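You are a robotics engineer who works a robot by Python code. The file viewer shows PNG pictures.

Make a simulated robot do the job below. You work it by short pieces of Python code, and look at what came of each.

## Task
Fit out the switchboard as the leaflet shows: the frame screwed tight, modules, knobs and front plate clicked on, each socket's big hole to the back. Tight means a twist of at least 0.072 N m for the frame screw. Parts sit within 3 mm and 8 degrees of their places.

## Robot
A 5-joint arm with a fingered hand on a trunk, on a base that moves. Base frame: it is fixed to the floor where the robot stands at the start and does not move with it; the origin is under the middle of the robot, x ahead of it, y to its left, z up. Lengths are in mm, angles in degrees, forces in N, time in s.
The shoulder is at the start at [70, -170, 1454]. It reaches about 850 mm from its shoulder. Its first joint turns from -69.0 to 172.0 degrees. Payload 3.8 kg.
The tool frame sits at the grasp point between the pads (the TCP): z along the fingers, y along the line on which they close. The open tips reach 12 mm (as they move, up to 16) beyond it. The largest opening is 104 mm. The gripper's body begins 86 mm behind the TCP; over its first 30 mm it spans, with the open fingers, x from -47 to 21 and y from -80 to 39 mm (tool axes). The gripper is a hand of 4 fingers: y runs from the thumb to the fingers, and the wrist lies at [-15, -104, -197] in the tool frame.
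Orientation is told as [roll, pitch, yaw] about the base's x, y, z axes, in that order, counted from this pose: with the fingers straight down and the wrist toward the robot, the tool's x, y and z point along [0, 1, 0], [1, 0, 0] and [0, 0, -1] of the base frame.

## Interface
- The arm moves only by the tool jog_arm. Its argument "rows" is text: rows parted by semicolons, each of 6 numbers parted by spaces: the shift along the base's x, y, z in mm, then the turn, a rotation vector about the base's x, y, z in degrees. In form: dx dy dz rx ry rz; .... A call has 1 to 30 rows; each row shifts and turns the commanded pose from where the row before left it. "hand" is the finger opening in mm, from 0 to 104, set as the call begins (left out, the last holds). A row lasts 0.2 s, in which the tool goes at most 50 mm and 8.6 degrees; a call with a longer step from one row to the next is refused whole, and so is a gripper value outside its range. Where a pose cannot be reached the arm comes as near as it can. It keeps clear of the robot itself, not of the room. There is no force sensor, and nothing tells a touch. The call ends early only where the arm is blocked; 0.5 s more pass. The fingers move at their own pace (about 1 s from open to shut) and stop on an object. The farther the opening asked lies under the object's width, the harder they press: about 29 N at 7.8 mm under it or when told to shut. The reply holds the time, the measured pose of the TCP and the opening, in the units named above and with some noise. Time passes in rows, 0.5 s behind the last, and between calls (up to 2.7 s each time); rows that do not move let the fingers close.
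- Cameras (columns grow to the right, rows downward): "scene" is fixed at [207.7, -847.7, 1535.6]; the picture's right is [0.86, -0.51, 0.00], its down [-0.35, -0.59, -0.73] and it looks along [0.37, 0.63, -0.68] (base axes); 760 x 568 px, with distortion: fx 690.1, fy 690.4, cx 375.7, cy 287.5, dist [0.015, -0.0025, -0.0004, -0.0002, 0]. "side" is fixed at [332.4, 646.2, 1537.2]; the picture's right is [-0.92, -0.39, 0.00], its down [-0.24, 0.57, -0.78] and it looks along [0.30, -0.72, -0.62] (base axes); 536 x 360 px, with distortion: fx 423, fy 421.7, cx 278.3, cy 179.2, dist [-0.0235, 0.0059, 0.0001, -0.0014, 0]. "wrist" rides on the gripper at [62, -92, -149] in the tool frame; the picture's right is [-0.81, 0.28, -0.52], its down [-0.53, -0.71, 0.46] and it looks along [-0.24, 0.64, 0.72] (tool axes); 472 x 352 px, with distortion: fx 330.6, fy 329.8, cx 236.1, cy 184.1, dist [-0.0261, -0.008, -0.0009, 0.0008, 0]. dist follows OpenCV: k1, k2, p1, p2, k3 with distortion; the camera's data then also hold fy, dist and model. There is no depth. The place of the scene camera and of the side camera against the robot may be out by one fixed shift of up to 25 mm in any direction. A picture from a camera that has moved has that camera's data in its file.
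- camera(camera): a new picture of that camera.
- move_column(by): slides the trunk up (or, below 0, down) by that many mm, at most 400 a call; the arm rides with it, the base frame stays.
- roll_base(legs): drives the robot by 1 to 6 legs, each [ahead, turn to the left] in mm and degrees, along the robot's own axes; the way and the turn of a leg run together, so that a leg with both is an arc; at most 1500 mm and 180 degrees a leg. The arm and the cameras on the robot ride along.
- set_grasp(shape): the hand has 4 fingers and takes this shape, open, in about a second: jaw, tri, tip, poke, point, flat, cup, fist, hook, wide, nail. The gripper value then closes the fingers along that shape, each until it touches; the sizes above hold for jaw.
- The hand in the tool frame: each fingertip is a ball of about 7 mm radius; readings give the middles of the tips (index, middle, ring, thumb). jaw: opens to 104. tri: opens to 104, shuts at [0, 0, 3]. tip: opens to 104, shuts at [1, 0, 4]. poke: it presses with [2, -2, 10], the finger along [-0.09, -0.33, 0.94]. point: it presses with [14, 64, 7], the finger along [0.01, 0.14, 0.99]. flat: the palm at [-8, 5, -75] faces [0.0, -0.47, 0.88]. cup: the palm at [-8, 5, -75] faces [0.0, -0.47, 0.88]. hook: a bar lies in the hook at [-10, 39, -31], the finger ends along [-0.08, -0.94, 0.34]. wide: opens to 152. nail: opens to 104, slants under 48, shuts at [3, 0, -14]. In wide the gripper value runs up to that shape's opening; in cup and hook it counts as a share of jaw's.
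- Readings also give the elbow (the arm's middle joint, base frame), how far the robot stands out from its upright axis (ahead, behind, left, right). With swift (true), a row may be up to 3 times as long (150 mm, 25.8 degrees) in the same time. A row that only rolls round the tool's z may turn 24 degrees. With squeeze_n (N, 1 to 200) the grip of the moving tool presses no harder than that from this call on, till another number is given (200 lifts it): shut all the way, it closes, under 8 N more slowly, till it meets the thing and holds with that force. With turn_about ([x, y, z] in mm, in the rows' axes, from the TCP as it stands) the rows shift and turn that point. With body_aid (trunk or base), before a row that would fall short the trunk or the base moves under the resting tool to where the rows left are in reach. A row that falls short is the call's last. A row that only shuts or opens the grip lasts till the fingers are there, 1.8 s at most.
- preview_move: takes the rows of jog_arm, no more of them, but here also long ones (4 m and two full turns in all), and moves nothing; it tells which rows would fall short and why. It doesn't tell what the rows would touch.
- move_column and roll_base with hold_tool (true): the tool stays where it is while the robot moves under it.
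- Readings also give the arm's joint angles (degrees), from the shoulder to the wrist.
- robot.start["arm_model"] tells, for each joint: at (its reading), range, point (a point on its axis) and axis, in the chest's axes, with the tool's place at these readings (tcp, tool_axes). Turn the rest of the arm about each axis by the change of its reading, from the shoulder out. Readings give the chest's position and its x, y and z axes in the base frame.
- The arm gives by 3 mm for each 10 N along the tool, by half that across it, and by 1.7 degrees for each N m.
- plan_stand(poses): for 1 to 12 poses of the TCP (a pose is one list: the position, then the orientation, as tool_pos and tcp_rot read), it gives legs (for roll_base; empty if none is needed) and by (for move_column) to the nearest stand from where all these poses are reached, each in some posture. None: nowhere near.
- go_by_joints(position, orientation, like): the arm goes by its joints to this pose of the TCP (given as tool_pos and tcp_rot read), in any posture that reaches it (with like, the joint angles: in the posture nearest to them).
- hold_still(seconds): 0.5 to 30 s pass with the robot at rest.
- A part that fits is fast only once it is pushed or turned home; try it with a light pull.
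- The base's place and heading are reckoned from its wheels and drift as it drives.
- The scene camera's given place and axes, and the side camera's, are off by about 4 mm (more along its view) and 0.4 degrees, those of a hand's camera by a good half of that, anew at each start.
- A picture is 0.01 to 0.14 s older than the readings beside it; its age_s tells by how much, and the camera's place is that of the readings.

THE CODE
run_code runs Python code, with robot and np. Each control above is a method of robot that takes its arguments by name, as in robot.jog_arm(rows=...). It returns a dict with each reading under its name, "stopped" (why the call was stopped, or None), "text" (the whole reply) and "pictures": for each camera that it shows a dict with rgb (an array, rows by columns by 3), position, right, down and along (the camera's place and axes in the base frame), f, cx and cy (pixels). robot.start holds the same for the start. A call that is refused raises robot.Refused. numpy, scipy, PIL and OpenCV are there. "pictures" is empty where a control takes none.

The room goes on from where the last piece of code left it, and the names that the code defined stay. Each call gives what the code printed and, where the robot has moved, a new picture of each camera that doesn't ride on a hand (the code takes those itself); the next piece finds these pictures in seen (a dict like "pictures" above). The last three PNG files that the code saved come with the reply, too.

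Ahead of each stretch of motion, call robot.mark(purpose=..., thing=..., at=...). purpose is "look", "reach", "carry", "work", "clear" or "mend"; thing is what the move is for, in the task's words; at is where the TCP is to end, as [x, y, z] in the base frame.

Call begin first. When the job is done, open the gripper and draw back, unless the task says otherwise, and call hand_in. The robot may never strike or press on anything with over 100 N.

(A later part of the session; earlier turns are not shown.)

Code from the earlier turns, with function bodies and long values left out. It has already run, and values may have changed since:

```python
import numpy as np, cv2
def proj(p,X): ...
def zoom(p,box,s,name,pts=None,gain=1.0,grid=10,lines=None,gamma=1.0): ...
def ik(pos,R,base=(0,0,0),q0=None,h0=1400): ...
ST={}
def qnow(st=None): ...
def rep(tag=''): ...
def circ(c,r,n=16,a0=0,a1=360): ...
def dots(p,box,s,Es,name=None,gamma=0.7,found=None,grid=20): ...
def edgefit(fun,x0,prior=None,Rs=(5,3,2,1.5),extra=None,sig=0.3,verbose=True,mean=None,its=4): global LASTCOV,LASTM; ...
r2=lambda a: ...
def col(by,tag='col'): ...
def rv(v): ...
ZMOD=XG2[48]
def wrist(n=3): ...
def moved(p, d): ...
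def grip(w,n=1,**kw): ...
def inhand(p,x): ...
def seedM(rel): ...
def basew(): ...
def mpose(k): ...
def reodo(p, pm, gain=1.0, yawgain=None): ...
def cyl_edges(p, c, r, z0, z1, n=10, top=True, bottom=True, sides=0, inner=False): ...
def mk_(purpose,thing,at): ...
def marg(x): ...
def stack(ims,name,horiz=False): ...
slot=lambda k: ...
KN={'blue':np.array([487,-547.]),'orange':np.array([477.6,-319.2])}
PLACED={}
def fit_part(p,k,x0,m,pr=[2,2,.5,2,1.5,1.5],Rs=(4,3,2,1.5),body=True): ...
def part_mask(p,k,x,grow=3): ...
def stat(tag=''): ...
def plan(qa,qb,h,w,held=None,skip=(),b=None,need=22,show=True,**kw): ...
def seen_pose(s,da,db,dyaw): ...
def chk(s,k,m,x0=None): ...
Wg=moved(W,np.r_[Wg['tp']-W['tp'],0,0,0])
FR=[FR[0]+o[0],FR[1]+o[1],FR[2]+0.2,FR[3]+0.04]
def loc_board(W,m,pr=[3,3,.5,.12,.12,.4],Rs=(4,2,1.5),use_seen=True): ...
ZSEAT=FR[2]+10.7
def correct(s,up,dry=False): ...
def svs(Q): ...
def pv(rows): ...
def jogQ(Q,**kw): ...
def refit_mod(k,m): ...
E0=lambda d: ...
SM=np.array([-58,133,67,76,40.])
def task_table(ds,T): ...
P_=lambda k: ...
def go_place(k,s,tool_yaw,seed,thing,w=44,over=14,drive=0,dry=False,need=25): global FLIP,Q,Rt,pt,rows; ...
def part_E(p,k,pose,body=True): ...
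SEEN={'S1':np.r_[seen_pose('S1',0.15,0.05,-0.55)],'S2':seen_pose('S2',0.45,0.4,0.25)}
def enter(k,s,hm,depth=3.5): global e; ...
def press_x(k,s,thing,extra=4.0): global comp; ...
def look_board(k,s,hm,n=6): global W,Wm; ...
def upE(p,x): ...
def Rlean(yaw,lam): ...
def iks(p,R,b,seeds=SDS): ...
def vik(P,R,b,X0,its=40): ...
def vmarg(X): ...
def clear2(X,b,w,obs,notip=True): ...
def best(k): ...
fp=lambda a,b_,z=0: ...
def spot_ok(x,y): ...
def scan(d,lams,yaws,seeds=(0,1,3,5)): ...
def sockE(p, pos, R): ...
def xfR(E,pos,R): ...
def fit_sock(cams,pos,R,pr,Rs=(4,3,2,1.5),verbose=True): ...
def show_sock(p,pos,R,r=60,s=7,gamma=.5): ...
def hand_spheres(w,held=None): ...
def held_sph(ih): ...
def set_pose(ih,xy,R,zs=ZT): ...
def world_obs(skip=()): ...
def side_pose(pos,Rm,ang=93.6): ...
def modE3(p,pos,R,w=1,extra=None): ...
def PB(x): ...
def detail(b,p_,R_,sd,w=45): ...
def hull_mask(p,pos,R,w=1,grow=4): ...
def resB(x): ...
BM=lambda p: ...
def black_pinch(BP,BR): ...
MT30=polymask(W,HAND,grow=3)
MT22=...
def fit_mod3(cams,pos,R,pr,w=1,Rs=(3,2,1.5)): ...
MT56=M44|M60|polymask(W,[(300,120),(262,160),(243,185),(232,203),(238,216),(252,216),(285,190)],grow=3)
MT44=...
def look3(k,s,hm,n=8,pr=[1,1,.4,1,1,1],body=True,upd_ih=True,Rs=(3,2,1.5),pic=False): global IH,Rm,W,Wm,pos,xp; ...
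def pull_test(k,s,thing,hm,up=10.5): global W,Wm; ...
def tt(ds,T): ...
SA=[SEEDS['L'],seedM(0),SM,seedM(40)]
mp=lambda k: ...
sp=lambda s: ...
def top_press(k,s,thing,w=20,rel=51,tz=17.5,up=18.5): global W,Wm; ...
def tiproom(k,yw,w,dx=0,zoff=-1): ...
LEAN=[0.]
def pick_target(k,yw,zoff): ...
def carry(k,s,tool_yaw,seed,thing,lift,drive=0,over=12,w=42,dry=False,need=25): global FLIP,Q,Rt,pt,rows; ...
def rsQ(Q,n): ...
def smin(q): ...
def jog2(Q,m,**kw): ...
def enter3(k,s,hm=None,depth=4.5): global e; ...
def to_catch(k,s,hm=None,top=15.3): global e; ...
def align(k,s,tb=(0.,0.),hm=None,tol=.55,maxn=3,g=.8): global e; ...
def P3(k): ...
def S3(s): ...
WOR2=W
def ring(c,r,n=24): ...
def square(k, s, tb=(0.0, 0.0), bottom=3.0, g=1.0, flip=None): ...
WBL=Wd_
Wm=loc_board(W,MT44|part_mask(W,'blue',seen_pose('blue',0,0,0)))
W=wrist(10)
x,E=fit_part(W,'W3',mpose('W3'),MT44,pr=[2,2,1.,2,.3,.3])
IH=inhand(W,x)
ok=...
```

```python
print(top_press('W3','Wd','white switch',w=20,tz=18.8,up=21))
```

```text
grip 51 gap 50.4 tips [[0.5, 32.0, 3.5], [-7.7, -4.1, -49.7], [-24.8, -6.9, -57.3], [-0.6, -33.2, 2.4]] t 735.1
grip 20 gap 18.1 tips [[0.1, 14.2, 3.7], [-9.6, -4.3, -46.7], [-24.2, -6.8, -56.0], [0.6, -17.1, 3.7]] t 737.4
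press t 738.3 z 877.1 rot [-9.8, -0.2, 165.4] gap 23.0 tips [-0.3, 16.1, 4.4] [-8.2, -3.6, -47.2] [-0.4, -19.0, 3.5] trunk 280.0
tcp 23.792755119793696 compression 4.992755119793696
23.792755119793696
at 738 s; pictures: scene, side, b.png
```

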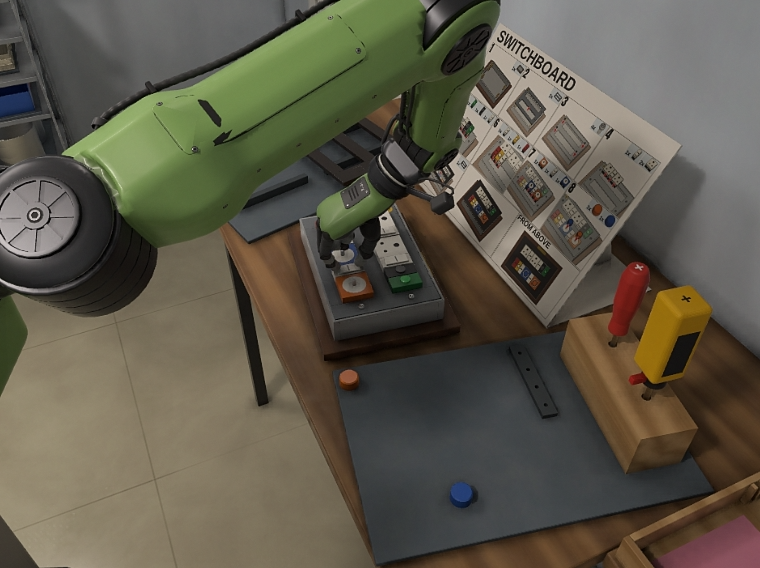

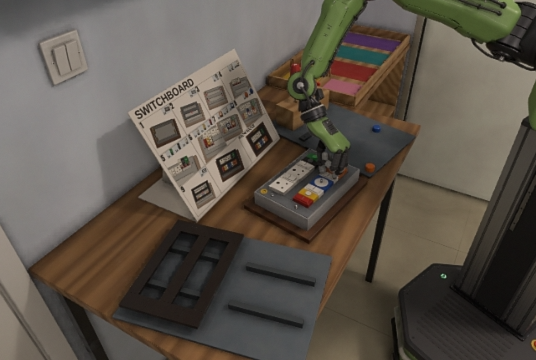

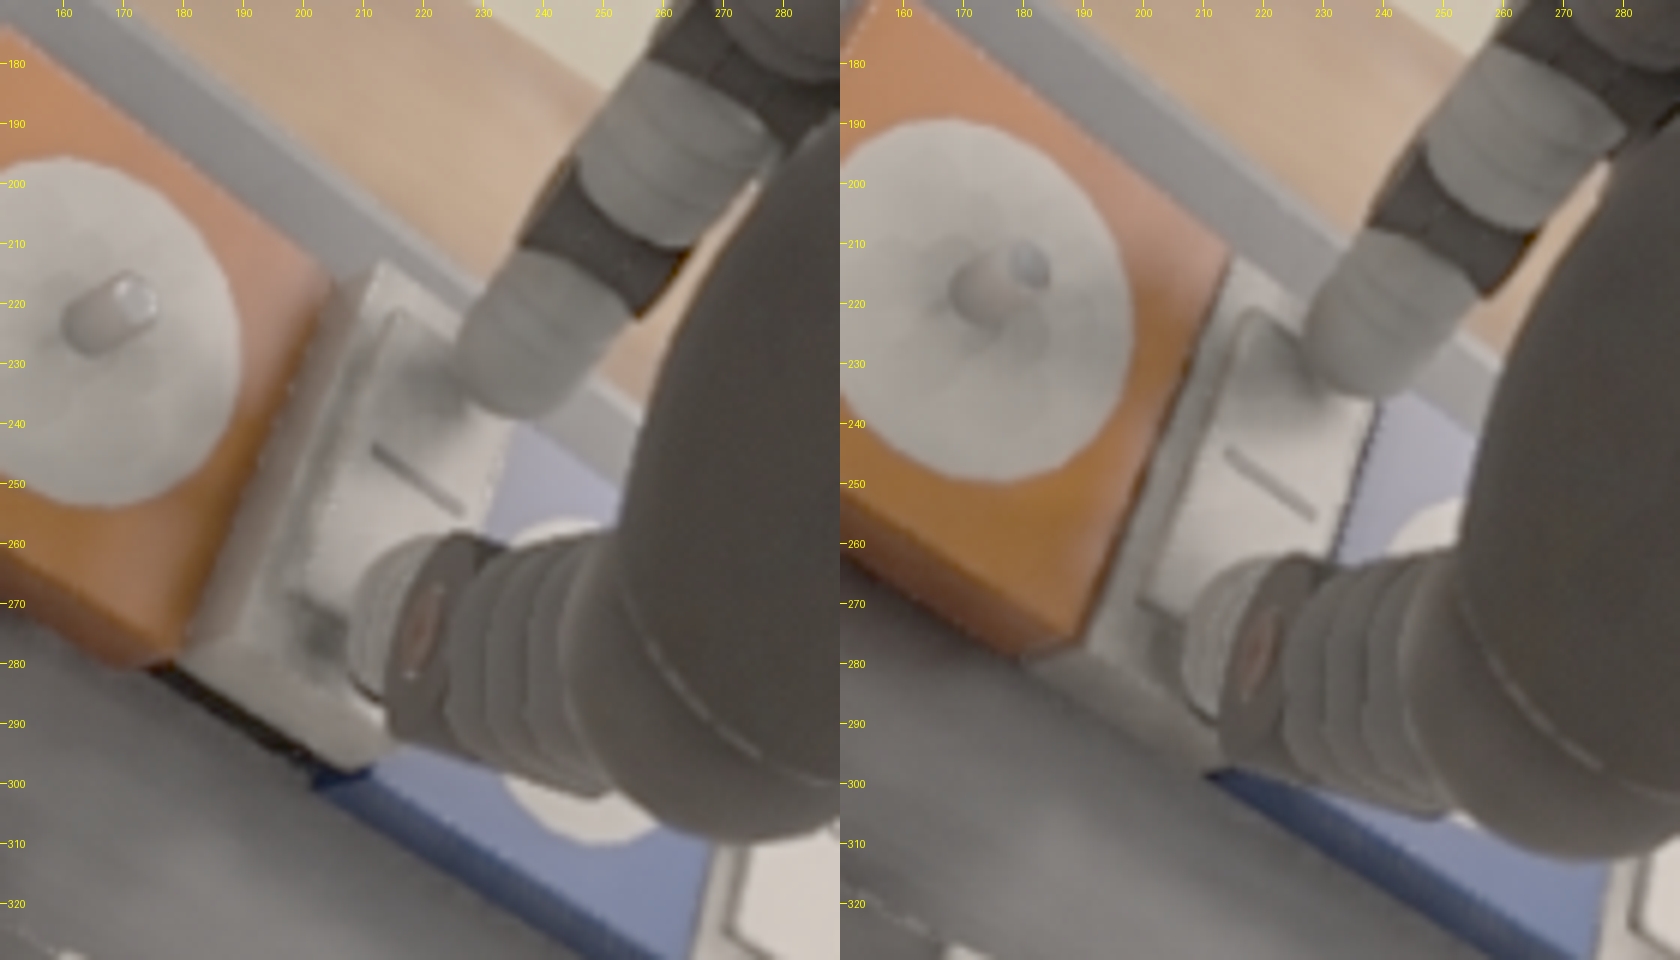

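```python
pull_test('W3','Wd','white switch',MT44)
W=wrist(8); Wm=loc_board(W,MT44|part_mask(W,'W3',seen_pose('Wd',0,0,0)))
x2=chk('Wd','W3',MT44); x3=chk('orange','orange',MT44)
```

```text
grip 51 gap 50.5 tips [[0.2, 32.4, 4.0], [-9.3, -3.4, -47.2], [-25.2, -6.8, -56.2], [0.9, -33.9, 3.0]] t 740.1
grip 0 gap 42.1 tips [[0.3, 26.7, 4.8], [-9.6, -3.9, -48.1], [-25.3, -6.3, -57.1], [0.2, -28.9, 2.0]] t 741.9
pull t 742.8 z 871.4 rot [-9.7, -0.3, 165.4] gap 37.2 tips [0.0, 26.2, 3.8] [-8.8, -4.4, -50.3] [-0.5, -27.7, 2.7] trunk 281.0
tcp from 13.310388734927415 to 17.5560621351525
fit [(0, 0), (79, 69), (0, 0), (1, 1), (6, 5), (6, 6), (2, 2), (6, 6), (0, 0), (13, 12), (0, 0)]
[-0.07, -0.88, 0.79, -0.05, 0.19, 0.13] tcp [ 556.8 -177.6  871.6] [ -9.6  -0.4 165.3]
fit [(51, 36)]
part [556.74, -178.16, 864.73, -14.79, 1.43, -0.3] d [0.22, -0.75, 0.73, -0.06, 1.43, -0.3] sd [0.25, 0.37, 0.51, 0.35, 0.52, 0.61]
bottom in slot axes [0.56, 0.06, -17.86] top [0.4, -0.67, 11.43] yaw -0.06 lean toward a,b [-0.3, -1.43]
fit [(101, 98)]
part [547.99, -209.58, 863.73, -14.7, -0.62, 0.12] d [0.0, 0.28, -0.27, 0.24, -0.62, 0.12] sd [0.09, 0.08, 0.18, 0.11, 0.2, 0.17]
bottom in slot axes [-0.12, 0.15, -18.86] top [-0.07, 0.47, 10.43] yaw 0.04 lean toward a,b [0.12, 0.62]
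at 743 s; pictures: scene, side, a.png
```

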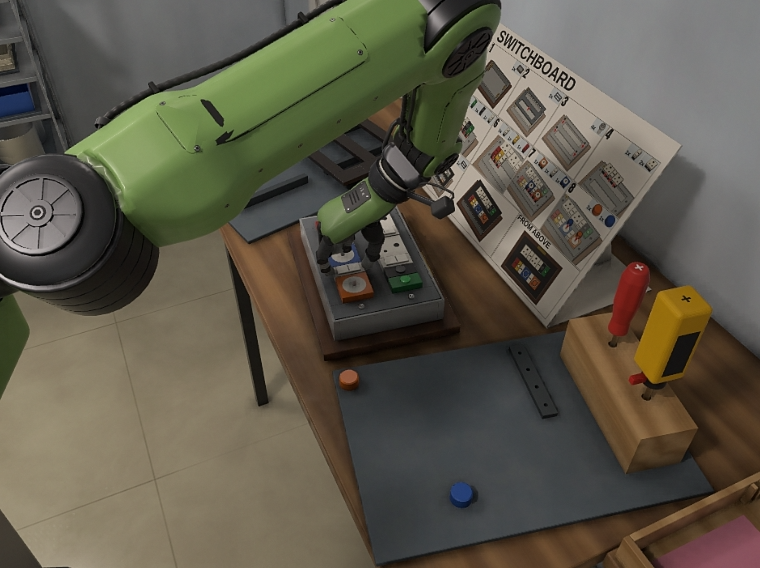

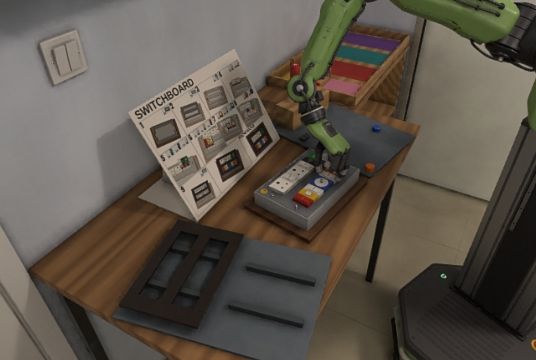

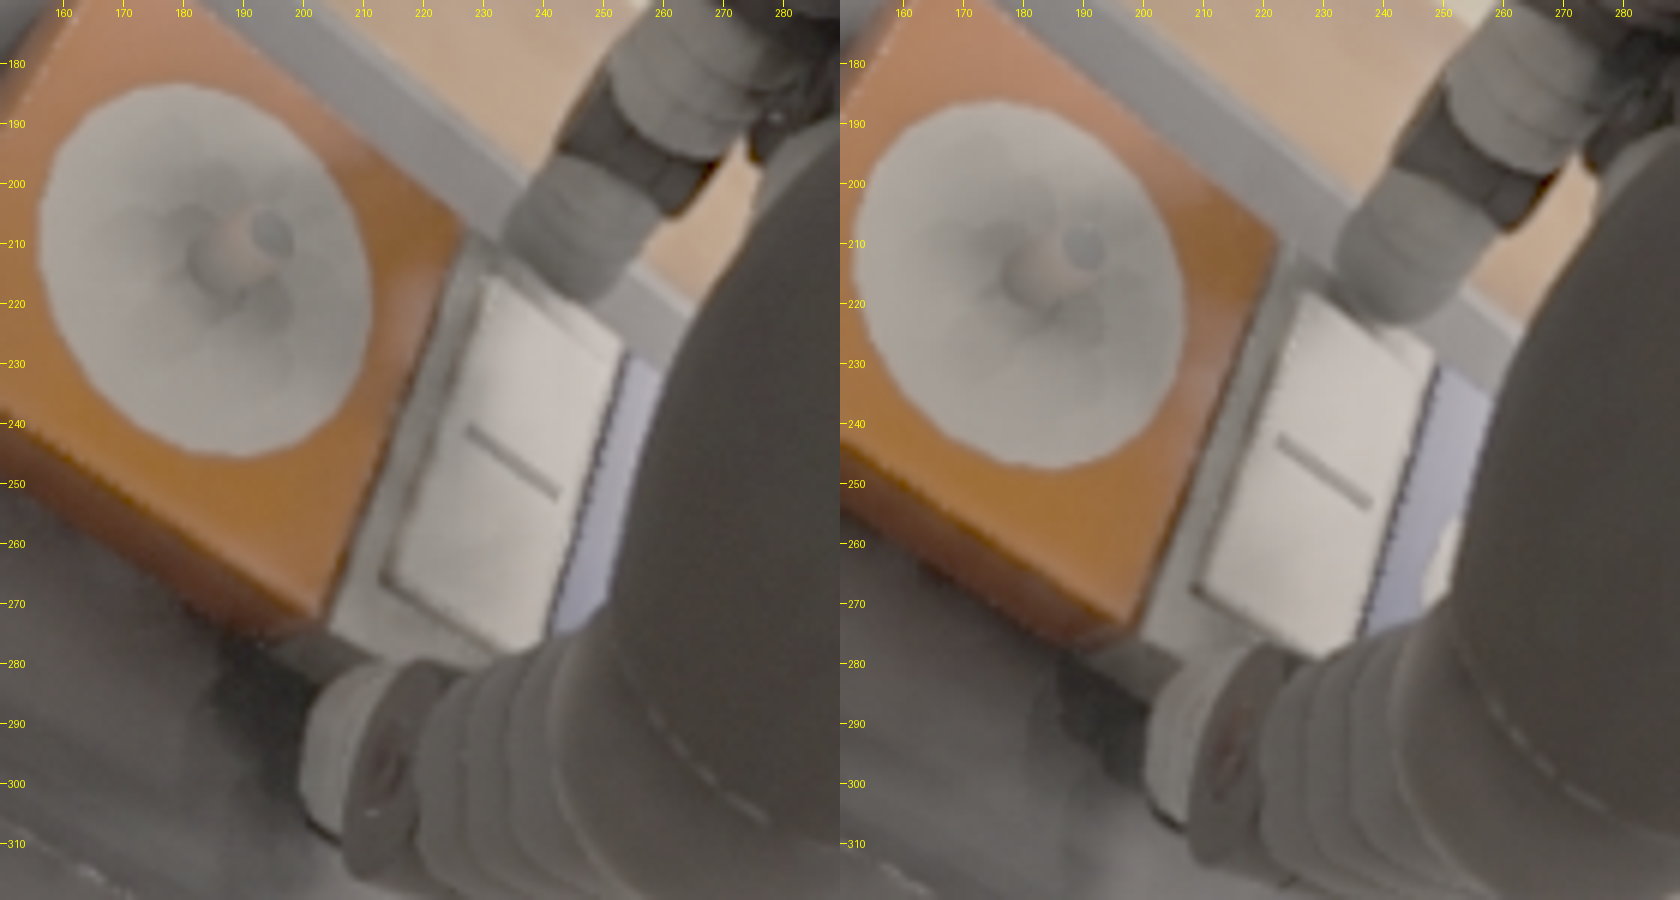

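```python
PLACED['Wd']='W3'; SEEN['Wd']=seen_pose('Wd',0.3,0,0); LEAN[0]=0; reodo(W,Wm,.6,.2)
print(KN)
a=zoom(WOR2,(125,152,185,212),12,None,gamma=.6); b_=zoom(WBL,(222,185,282,245),12,None,gamma=.6); stack([a,b_],'a.png',True)
T=[('o%d'%y,np.r_[KN['orange'][:2],820],y,SA) for y in (45,60,75,90,105,120)]; tt([0],T)
T=[('Po%d'%y,S3('orange')+[0,0,14],y,SA) for y in (45,60,75,90,105,120,135,150)]; tt([0],T)
T=[('b%d'%y,np.r_[KN['blue'][:2],820],y,SA) for y in (-30,0,15,30,45,60,75,90)]; tt([0],T)
T=[('Pb%d'%y,S3('blue')+[0,0,14],y,SA) for y in (45,60,75,90,105,120,135,150,165)]; tt([0],T)
```

```text
{'blue': array([ 505.2, -530.8]), 'orange': array([ 477.6, -319.2])}
0 o45 h1412 m27|o60 h1328 m14|o75 h1316 m9|o90 h1308 m6|o105 h1300 m3|o120 --
0 Po45 h1270 m8L|Po60 h1275 m13|Po75 h1283 m14|Po90 h1283 m13|Po105 h1278 m12|Po120 h1267 m11|Po135 h1256 m9|Po150 h1248 m6
0 b-30 --|b0 --|b15 --|b30 --|b45 --|b60 h1448 m14|b75 h1407 m6|b90 --
0 Pb45 h1267 m2L|Pb60 h1236 m12|Pb75 h1228 m17|Pb90 h1221 m18|Pb105 h1209 m19|Pb120 h1190 m19|Pb135 h1166 m19|Pb150 h1143 m16|Pb165 h1133 m11
at 743 s; pictures: a.png
```

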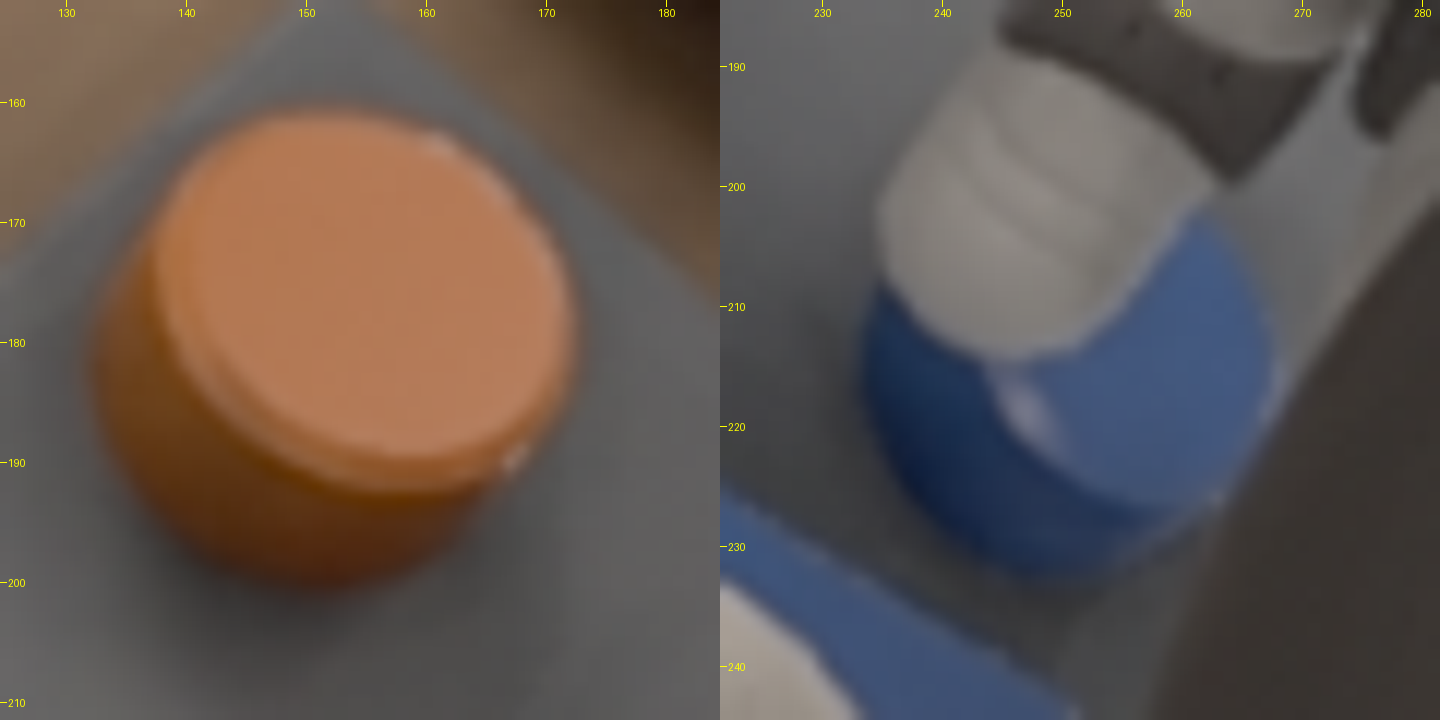

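```python
Wk=moved(WOR2,np.array([-0.79,0.86,-0.86,0,0,0])); Wk['rgb']=WOR2['rgb']; print(Wk['tp'])
ZMAT=ZMOD-29.3
def knobE(p,c,r,hs,rt,ht,n=14):
    a=np.degrees(np.arctan2(p['position'][1]-c[1],p['position'][0]-c[0]))
    out=np.vstack([circ((c[0],c[1],c[2]),r,n,a-85,a+85),cyl_edges(p,c,r,c[2],c[2]+hs,top=False,bottom=False,sides=3),circ((c[0],c[1],c[2]+ht),rt,8,a+135,a+225)])
    sh=circ((c[0],c[1],c[2]+hs),r,n+4,a-110,a+110); tp=circ((c[0],c[1],c[2]+ht),rt,n,a-80,a+80)
    return out,sh,tp
def f(x):
    o,s,t=knobE(Wk,np.r_[x[:2],ZMAT],*x[2:]); return [(Wk,o,0,None),(Wk,s,0,None),(Wk,t,0,None)]
x=edgefit(f,[477.6,-319.2,11.7,13,10.3,14.5],[2,2,1,2,1,2],Rs=(3,2,1.5,1.2)); print(r2(x),r2(np.sqrt(np.diag(LASTCOV))))
zoom(Wk,(125,152,185,212),14,'a.png',gamma=.6,pts=proj(Wk,np.vstack([e_[1] for e_ in f(x)])[:,:3]))
```

```text
[ 526.5 -369.4  863.7]
fit [(27, 24), (15, 9), (13, 13)]
[477.32, -319.76, 12.64, 17.44, 11.1, 14.94] [0.07, 0.18, 0.11, 0.26, 0.06, 0.28]
at 743 s; pictures: a.png
```

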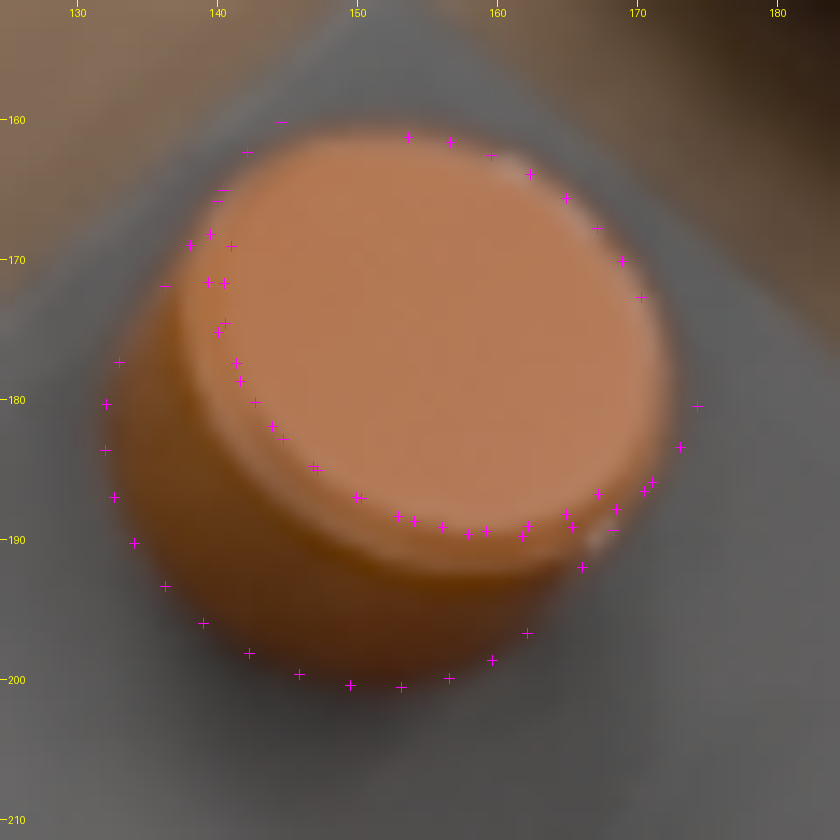

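```python
x=edgefit(f,[477.3,-319.7,12.5,12,11.1,15],[2,2,1,1,1,2],Rs=(1.5,1.2,1.2)); print(r2(x),r2(np.sqrt(np.diag(LASTCOV))))
a=zoom(Wk,(125,152,185,212),12,None,gamma=.6,pts=proj(Wk,np.vstack([e_[1] for e_ in f(x)])[:,:3])); KO=x.copy()
def fb(x):
    o,s,t=knobE(WBL,np.r_[x[:2],ZMAT],*x[2:]); return [(WBL,o,0,MT56),(WBL,s,0,MT56),(WBL,t,0,MT56)]
xb=edgefit(fb,np.r_[505.2,-530.8,x[2:]],[2,2,.3,.3,.3,.5],Rs=(3,2,1.5,1.2)); print(r2(xb))
b_=zoom(WBL,(222,185,282,245),12,None,gamma=.6,pts=proj(WBL,np.vstack([e_[1] for e_ in fb(xb)])[:,:3])); stack([a,b_],'a.png',True)
```

```text
fit [(27, 25), (18, 16), (14, 14)]
[477.36, -319.99, 12.6, 13.52, 11.11, 15.25] [0.05, 0.15, 0.08, 0.22, 0.06, 0.24]
fit [(11, 9), (5, 5), (0, 0)]
[506.44, -530.71, 12.56, 13.38, 11.11, 15.25]
at 743 s; pictures: a.png
```

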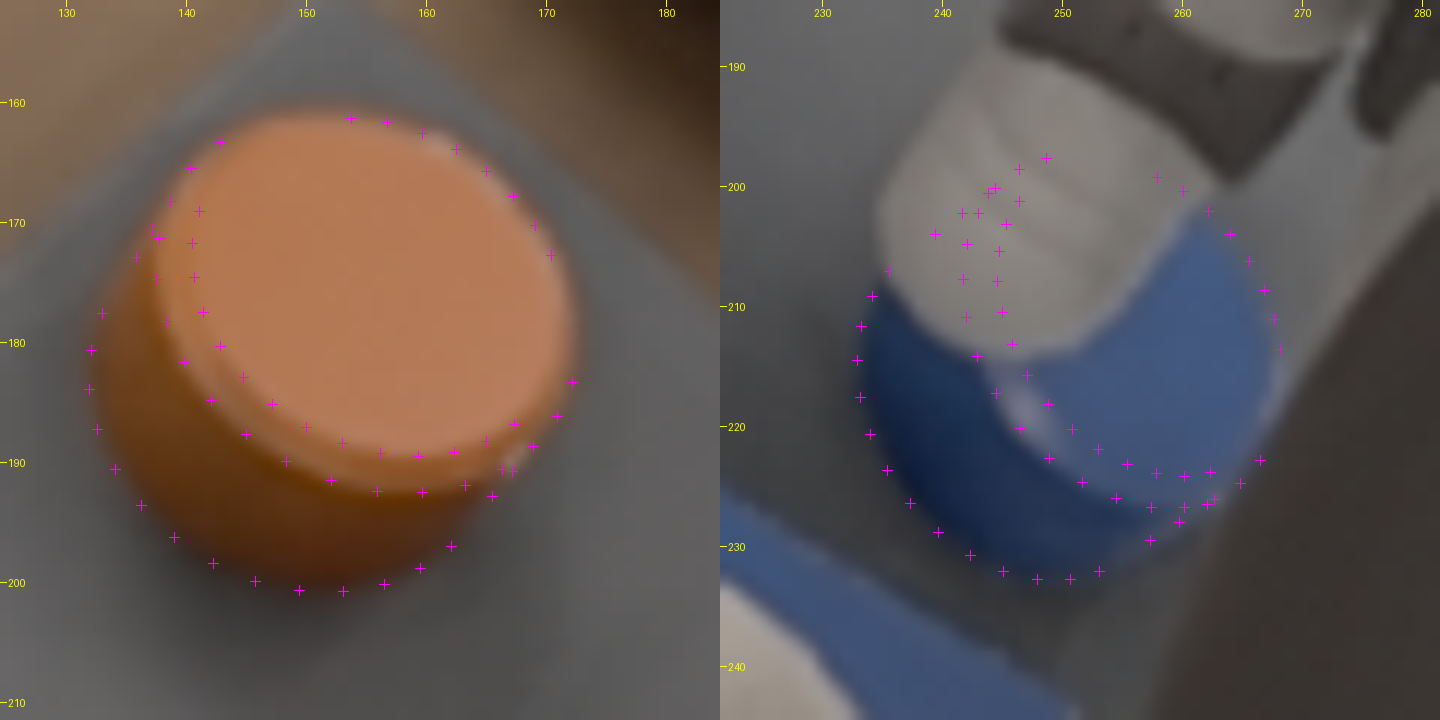

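```python
KN['orange']=np.array([477.4,-320.0]); KN['blue']=np.array([506.4,-530.7]); KD=(12.5,13.5,11.1,15.2); KZ=13.6
def knob_local(p,pos,R):
    c=R.T@(np.array(p['position'])-pos); o,s,t=knobE({'position':c},np.zeros(3),*KD); return o,s,t
def fit_knob(p,pos,R,m,pr=[2,2,.3,.3,.3],Rs=(4,3,2,1.5,1.2),tp=True):
    o,s,t=knob_local(p,pos,R); c0=np.array([0,0,10.])
    def P(d): Rn=rv([d[3],d[4],0])@R; return pos+R@c0+d[:3]-Rn@c0,Rn
    d=edgefit(lambda d:[(p,xfR(E,*P(d)),0,m) for E in ([o] if len(Rs)>9 else [o])],np.zeros(5),pr,Rs=Rs[:2],verbose=False)
    d=edgefit(lambda d:[(p,xfR(E,*P(d)),0,m) for E in ([o,s,t] if tp else [o,s])],d,pr,Rs=(1.5,1.2,1.2),mean=np.zeros(5))
    a,b=P(d); print('knob',r2(a),'d',r2(d),'sd',r2(np.sqrt(np.diag(LASTCOV)))); return a,b,xfR(np.vstack([o,s,t]),a,b)
def knob_target(k,yw): R=Rlean(yw,0); return np.r_[KN[k],ZMAT+KZ]-R@[0.2,-0.6,0],R
pg,Rg=knob_target('orange',68); xq,e_=ik(pg,Rg,basew(),seedM(7),1300); print(xq,e_,marg(xq))
obs=world_obs(('knoborange',)); detail(basew(),pg,Rg,xq[:5],34)
for yw in (75,90,105): detail(basew(),S3('orange')+[0,0,14.5],Rlean(yw,0),seedM(yw-61),26)
hh=xq[5]+28
Q,rows,viol=plan(qnow(),xq[:5],hh,34,need=22,show=3)
```

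```text
[ -55.2   63.8  116.6  -22.2   58.4 1320.8] 0.00029027783419334675 10.848409425194902
[  43. -372.   61.] [ -55.   64.  117.  -22.   58. 1321.] 0.0 m11 ['upper 268 driver', 'fore 156 table', 'wrist 97 table', 'cam 141 table'] [[0.01, 0.16, -0.14, 0.13, 0.16, -0.01], [0.02, 0.21, 0.21, -0.21, 0.21, -1.02]]
[  43. -372.   61.] [ -52.  101.  116.  -18.   90. 1283.] 0.0 m14 ['upper 253 driver', 'fore 160 orange-shaft', 'wrist 86 orange-shaft', 'cam 151 orange-shaft'] [[0.01, 0.04, -0.2, 0.2, 0.04, 0.05], [0.04, 0.26, 0.06, -0.05, 0.26, -0.85]]
[  43. -372.   61.] [ -53.  102.  111.   -4.   79. 1284.] 0.0 m13 ['upper 259 driver', 'fore 160 orange-shaft', 'wrist 85 orange-shaft', 'cam 151 orange-shaft'] [[0.01, 0.04, -0.19, 0.2, 0.04, -0.07], [0.06, 0.2, 0.06, -0.04, 0.21, -0.85]]
[  43. -372.   61.] [ -54.  106.  106.   10.   71. 1278.] 0.0 m12 ['upper 266 driver', 'fore 159 orange-shaft', 'wrist 85 orange-shaft', 'cam 151 orange-shaft'] [[0.01, 0.03, -0.2, 0.2, 0.03, -0.18], [0.08, 0.17, 0.05, -0.03, 0.19, -0.85]]
plan cost 4.6 viol 0.2 rows 16 maxstep 22 mm 7.5 deg 5.6 joint
   0 [ 557. -178. 1014.] tilt 10 [-56. 126.  91.  49.  31.] 123 tip orange-shaft
   1 [ 552. -185. 1004.] tilt 9 [-56. 124.  92.  46.  33.] 113 tip orange-shaft
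   2 [ 546. -194.  991.] tilt 8 [-56. 121.  94.  43.  35.] 101 tip orange-shaft
   3 [ 538. -205.  978.] tilt 8 [-57. 118.  97.  39.  38.] 86 tip orange-shaft
   6 [ 513. -242.  932.] tilt 5 [-59. 106. 104.  24.  45.] 53 tip orange-shaft
   9 [ 491. -279.  894.] tilt 3 [-60.  91. 110.   7.  51.] 31 tip box
   12 [ 480. -304.  869.] tilt 1 [-59.  77. 114.  -8.  55.] 24 tip box
   15 [ 478. -317.  852.] tilt 0 [-56.  66. 116. -20.  58.] 22 tip knoborange
   16 [ 478. -320.  848.] tilt 0 [-55.  64. 117. -22.  58.] 18 tip knoborange
at 743 s; pictures: none, as the robot has not moved
```

```python
robot.mark(**mk_('clear','white switch',np.r_[slot('Wd')[:2],FR[2]+50]))
grip(51,1,squeeze_n=8)
col(hh-ST['chest position'][2])
robot.mark(**mk_('reach','orange knob',pg))
Qa=Q.copy(); Qa+=(qnow()-Qa[0])*np.linspace(1,0,len(Qa))[:,None]
jogQ(Qa,hand=35,squeeze_n=14); rep()
W=wrist(8); zoom(W,(0,0,472,352),2,'b.png',gamma=.6)
Wm=loc_board(W,MT30|MT44)
kp,kR,E=fit_knob(Wm,np.r_[KN['orange'],ZMAT],np.eye(3),MT30|MT44,pr=[2,2,.2,.1,.1]); print('off',r2(Wm['tR'].T@(kp-Wm['tp'])))
zoom(Wm,(160,190,260,300),8,'a.png',gamma=.6,pts=proj(Wm,E[:,:3]))
```

```text
grip 51 gap 50.7 tips [[-0.4, 33.7, 5.5], [-9.2, -4.2, -47.6], [-25.3, -7.0, -56.7], [0.4, -33.6, 3.2]] t 744.0
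 t 749.4 tcp [476.9, -316.3, 850.3] [0.0, -0.1, 68.3] gap 33.0 q [-55.2  64.3 116.7 -22.1  58.8] h 1350.2 base [  41.  -371.8   61.6] model err [ 0.3 -0.1 -0.5] [0.07, -0.08, -0.13] 
fit (172, 152)
[-2.06, -1.27, -0.04, 0.05, 0.03, 0.05] tcp [ 477.1 -319.7  849.7] [ 0.1 -0.1 68.2]
fit [(20, 17), (11, 10), (7, 7)]
knob [476.48, -321.67, 806.58] d [-0.92, -1.67, 0.04, 0.01, 0.01] sd [0.1, 0.1, 0.19, 0.1, 0.1]
off [-0.23, -2.07, 43.13]
at 749 s; pictures: scene, side, b.png, a.png
```

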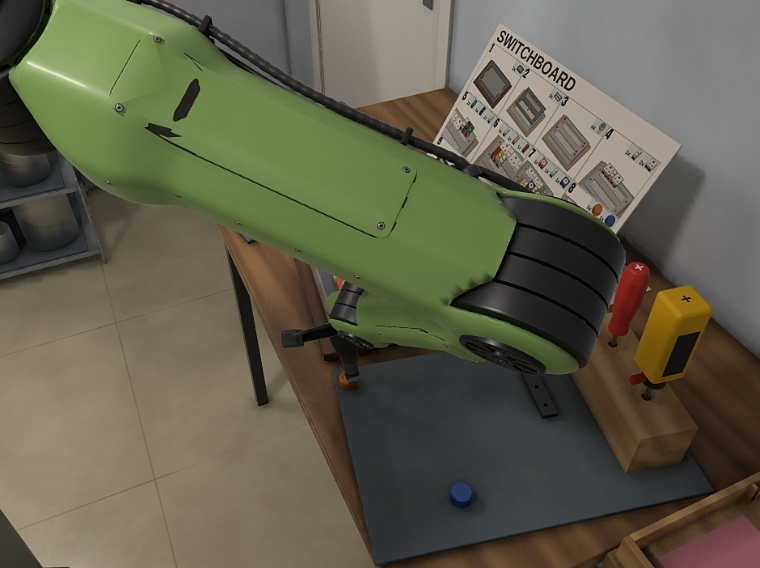

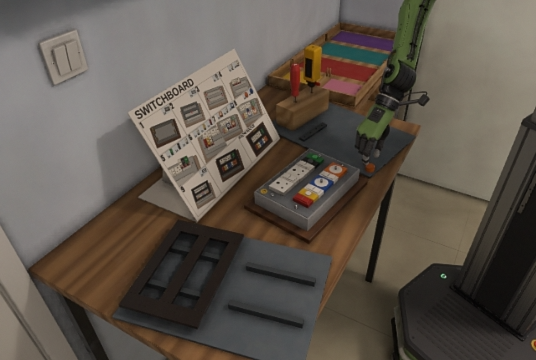

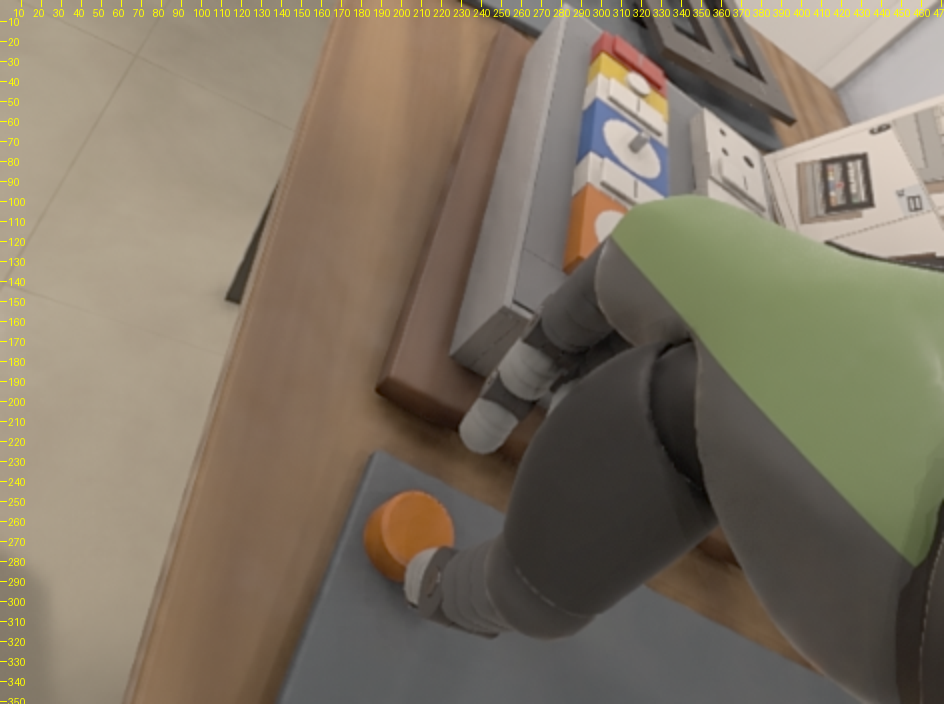

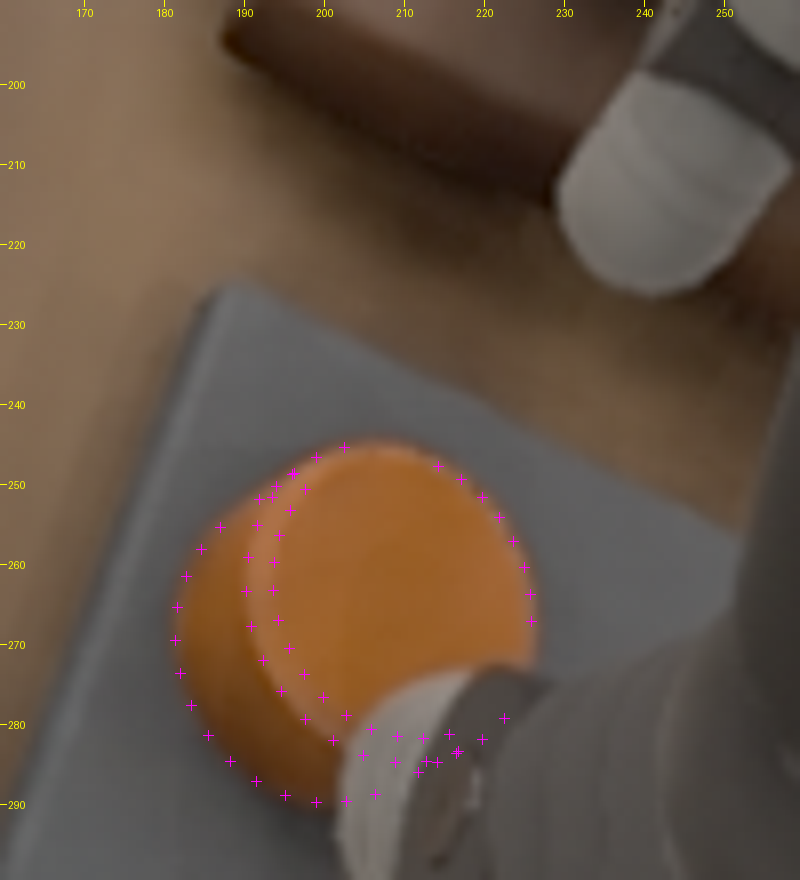

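```python
KN['orange']=kp[:2].copy()
def knob_pick(k,kp,sq=4):
    global W,Wg,IHK,Wk0
    z0=Wm['tp'][2]; off0=Wm['tp']-W['tp']
    col(ZMAT+KZ-z0); stat()
    W=wrist(6); Wk0=moved(W,np.r_[off0,0,0,0]); a,b,E=fit_knob(Wk0,np.r_[kp[:2],ZMAT],np.eye(3),MT30|MT44,pr=[.6,.6,1.,.1,.1]); o=Wk0['tR'].T@(a-Wk0['tp']); print('off',r2(o))
    if not -1.2<o[2]-KZ<1.3: col(KZ-o[2]); stat('adjust')
    grip(0,1,squeeze_n=sq)
    W=wrist(10); Wg=moved(W,np.r_[off0,0,0,0]); a,b,E=fit_knob(Wg,a,np.eye(3),MT22|MT30,pr=[2,2,.7,.3,.3]); IHK=(Wg['tR'].T@(a-Wg['tp']),Wg['tR'].T@b); print('in hand',r2(IHK[0]))
    zoom(Wg,(185,195,275,300),9,'a.png',gamma=.6,pts=proj(Wg,E[:,:3]))
reodo(W,Wm,.6,.2); W=wrist(4); Wm=loc_board(W,MT30|MT44)
knob_pick('orange',kp)
```

```text
fit (165, 149)
[-1.0, -1.07, 0.07, 0.07, 0.01, 0.05] tcp [ 476.9 -320.3  849.8] [ 0.1 -0.1 68.2]
 t 750.4 z 819.7 rot [-0.1, 0.0, 68.7] gap 33.0 tips [-0.1, 25.6, 4.4] [-9.2, -4.2, -47.6] [-0.6, -26.5, 2.8] trunk 168.0
fit [(14, 12), (10, 10), (9, 8)]
knob [476.51, -322.27, 805.81] d [0.03, -0.61, -0.73, 0.01, 0.02] sd [0.28, 0.24, 0.53, 0.1, 0.1]
off [-0.95, -1.15, 14.25]
grip 0 gap 23.8 tips [[-0.4, 21.7, 4.2], [-9.2, -4.2, -47.6], [-25.3, -7.0, -56.7], [-0.1, -16.5, 2.5]] t 751.5
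fit [(10, 3), (6, 6), (8, 8)]
knob [478.75, -317.99, 806.17] d [2.24, 4.27, 0.35, 0.05, 0.03] sd [0.36, 0.32, 0.66, 0.3, 0.27]
in hand [-1.21, 3.75, 13.92]
at 752 s; pictures: scene, side, a.png
```

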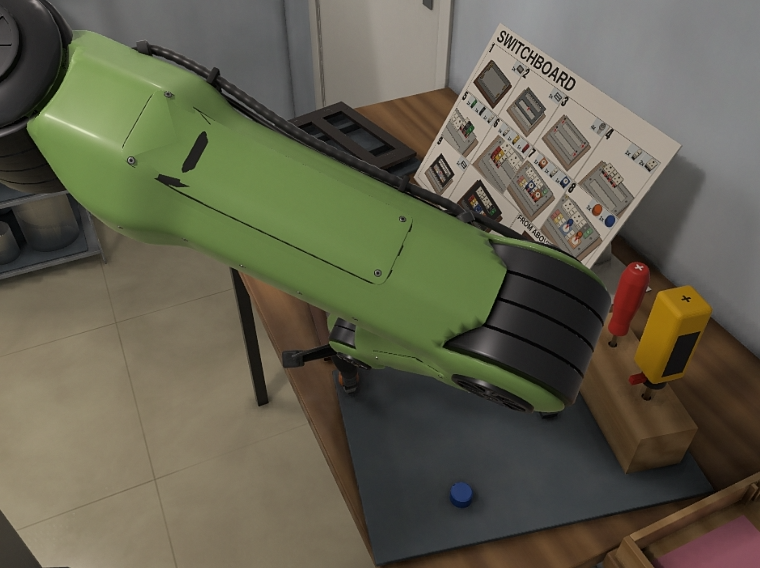

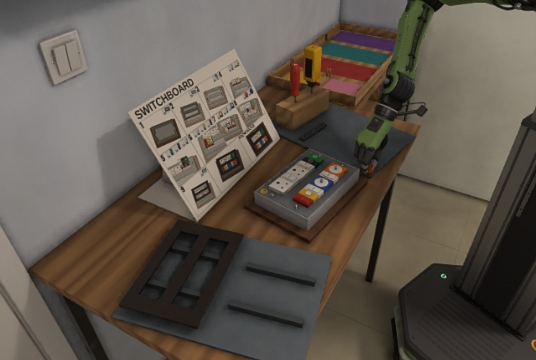

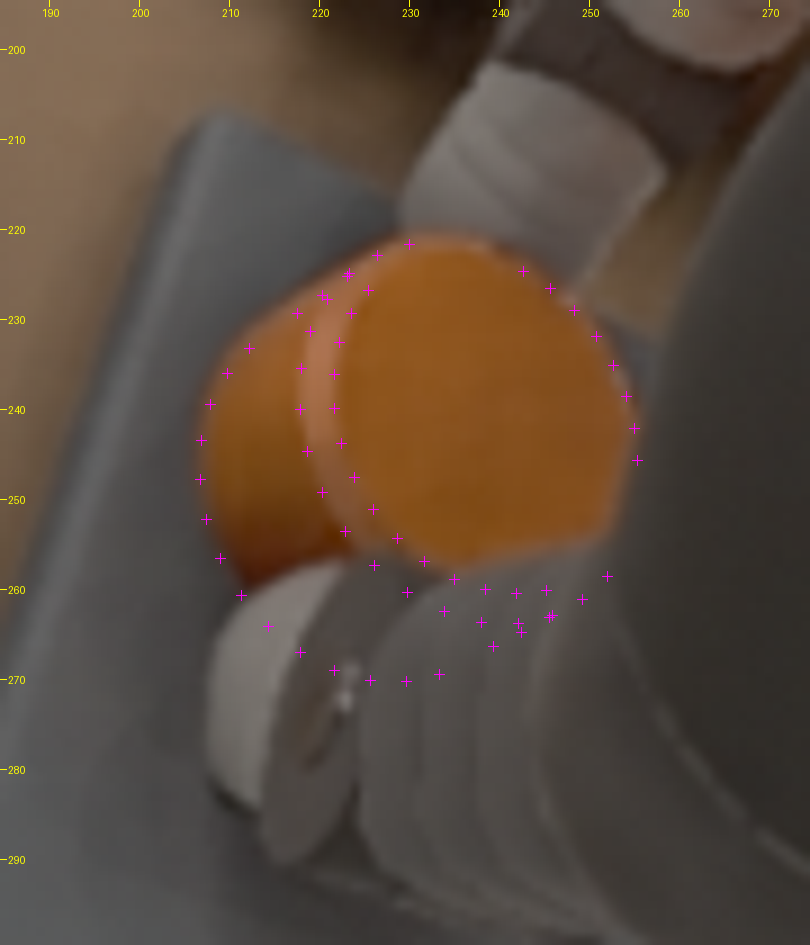

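```python
robot.mark(**mk_('carry','orange knob',S3('orange')+[0,0,18]))
col(25); stat()
W=wrist(10); a,b,E=fit_knob(W,W['tp']+W['tR']@IHK[0],W['tR']@IHK[1],MT22,pr=[2,2,.7,1,1]); ih=(W['tR'].T@(a-W['tp']),W['tR'].T@b); print('in hand',r2(ih[0]))
stack([zoom(W,(185,195,275,300),9,None,gamma=.6,pts=proj(W,E[:,:3])),zoom(W,(185,195,275,300),9,None,gamma=.6)],'a.png',True)
```

```text
t 752.5 z 845.1 rot [-0.1, 0.0, 68.7] gap 23.0 tips [-0.4, 21.7, 4.2] [-9.0, -4.4, -54.5] [-0.1, -16.5, 2.5] trunk 143.0
fit [(10, 10), (7, 6), (8, 8)]
knob [480.57, -314.65, 831.65] d [0.27, 0.56, 0.17, 1.03, 1.01] sd [0.35, 0.3, 0.67, 0.56, 0.4]
in hand [-1.03, 4.47, 13.75]
at 753 s; pictures: scene, side, a.png
```

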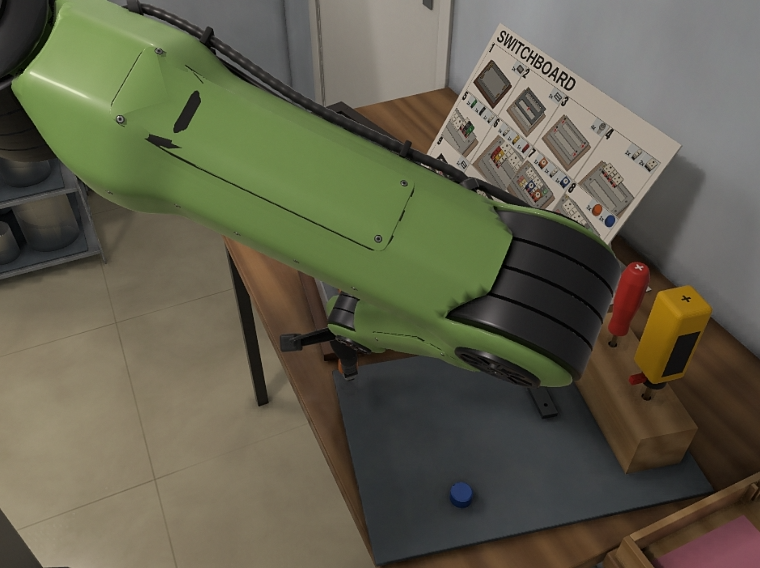

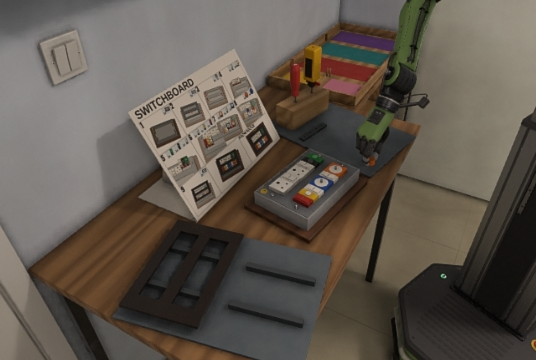

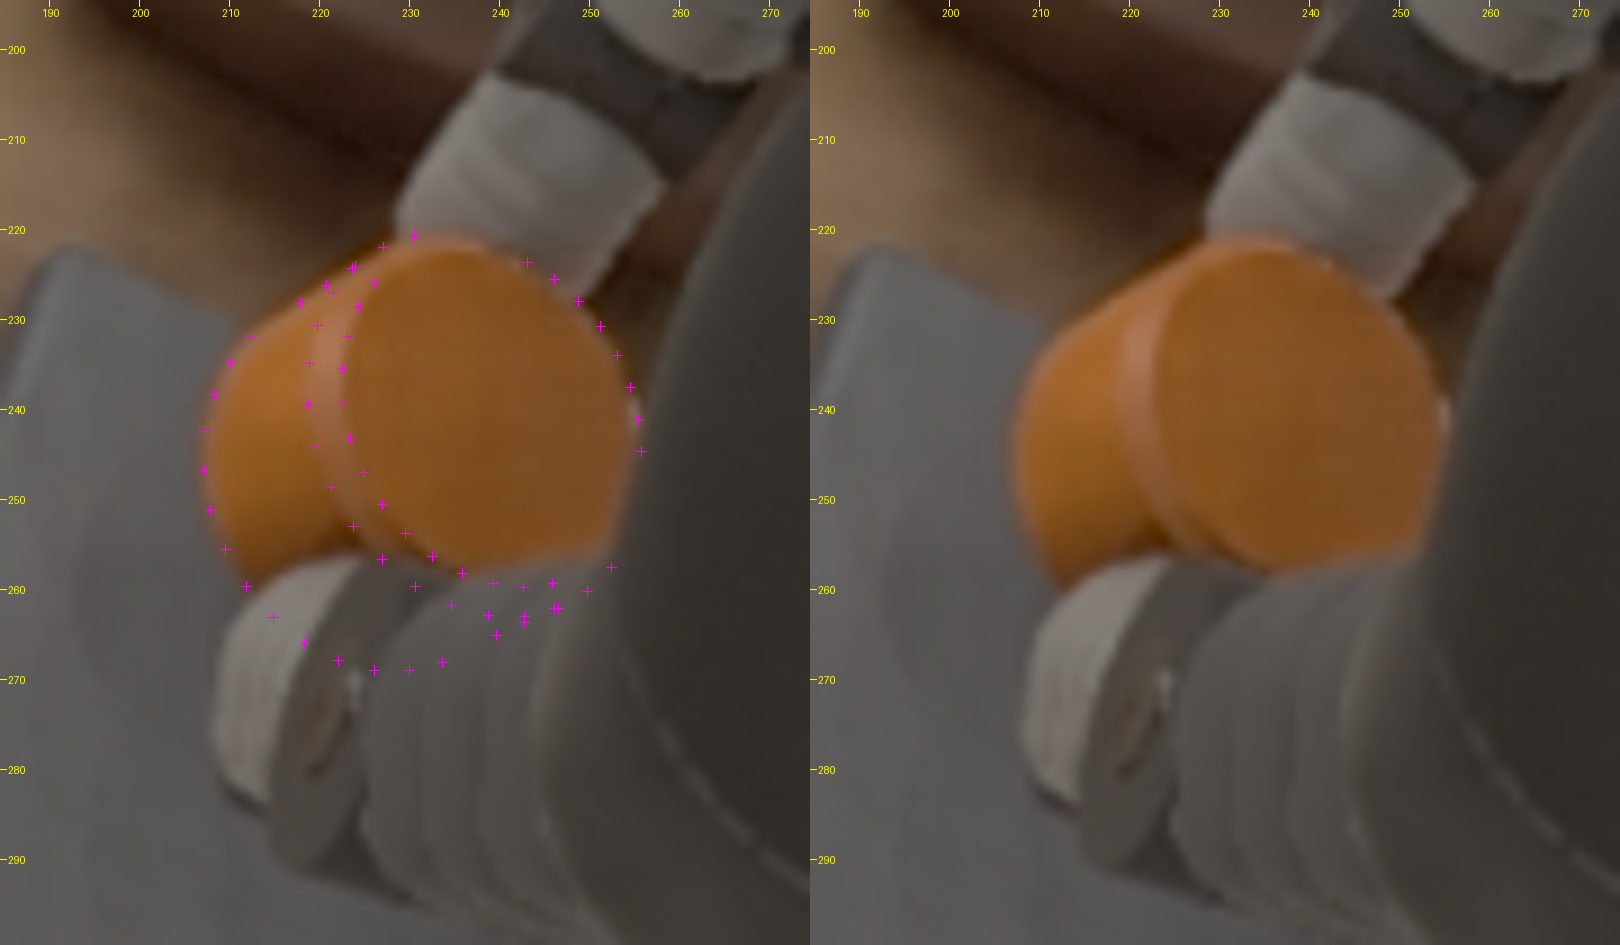

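```python
IHK=ih; ZSH=ZSEAT+9.2
def knob_place(k,yw,gap):
    R=Rlean(yw,0); return np.r_[SEEN[k][:2],ZSH+gap]-R@IHK[0],R
pt,Rt=knob_place('orange',78,20); xq,e_=ik(pt,Rt,basew(),[-52,101,116,-18,90],1300); print(xq,e_)
h=ST['chest position'][2]
Q,rows,viol=plan(qnow(),xq[:5],h,26,held=(28,34,14),need=25,show=2)
assert viol<4 and xq[5]<h
jogQ(Q); W=wrist(2); d=pt[2]-W['tp'][2]; print(W['tp'],pt,d)
if d<-3: col(d)
W=wrist(10); zoom(W,(0,0,472,352),2,'b.png',gamma=.6); zoom(W,(150,190,280,330),7,'a.png',gamma=.6)
```

```text
[ -52.5   99.4  115.2  -15.2   86.2 1316.5] 0.0010976647865717129
plan cost 1.6 viol 0.3 rows 7 maxstep 31 mm 3.1 deg 7.0 joint
   0 [ 477. -317.  845.] tilt 0 [-55.  64. 117. -22.  59.] 10 held knoborange
   1 [ 477. -312.  856.] tilt 1 [-56.  69. 119. -24.  61.] 21 held knoborange
   2 [ 478. -303.  870.] tilt 3 [-57.  75. 121. -25.  64.] 29 tip box
   4 [ 497. -264.  902.] tilt 3 [-56.  89. 122. -24.  74.] 30 tip orange
   6 [ 532. -225.  926.] tilt 0 [-53.  97. 117. -17.  83.] 32 held orange-shaft
   7 [ 546. -214.  935.] tilt 0 [-53.  99. 115. -15.  86.] 41 held orange-shaft
[ 545.8 -216.3  933.3] [ 546.1 -214.   906.9] -26.346019828704357
at 755 s; pictures: scene, side, b.png, a.png
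```

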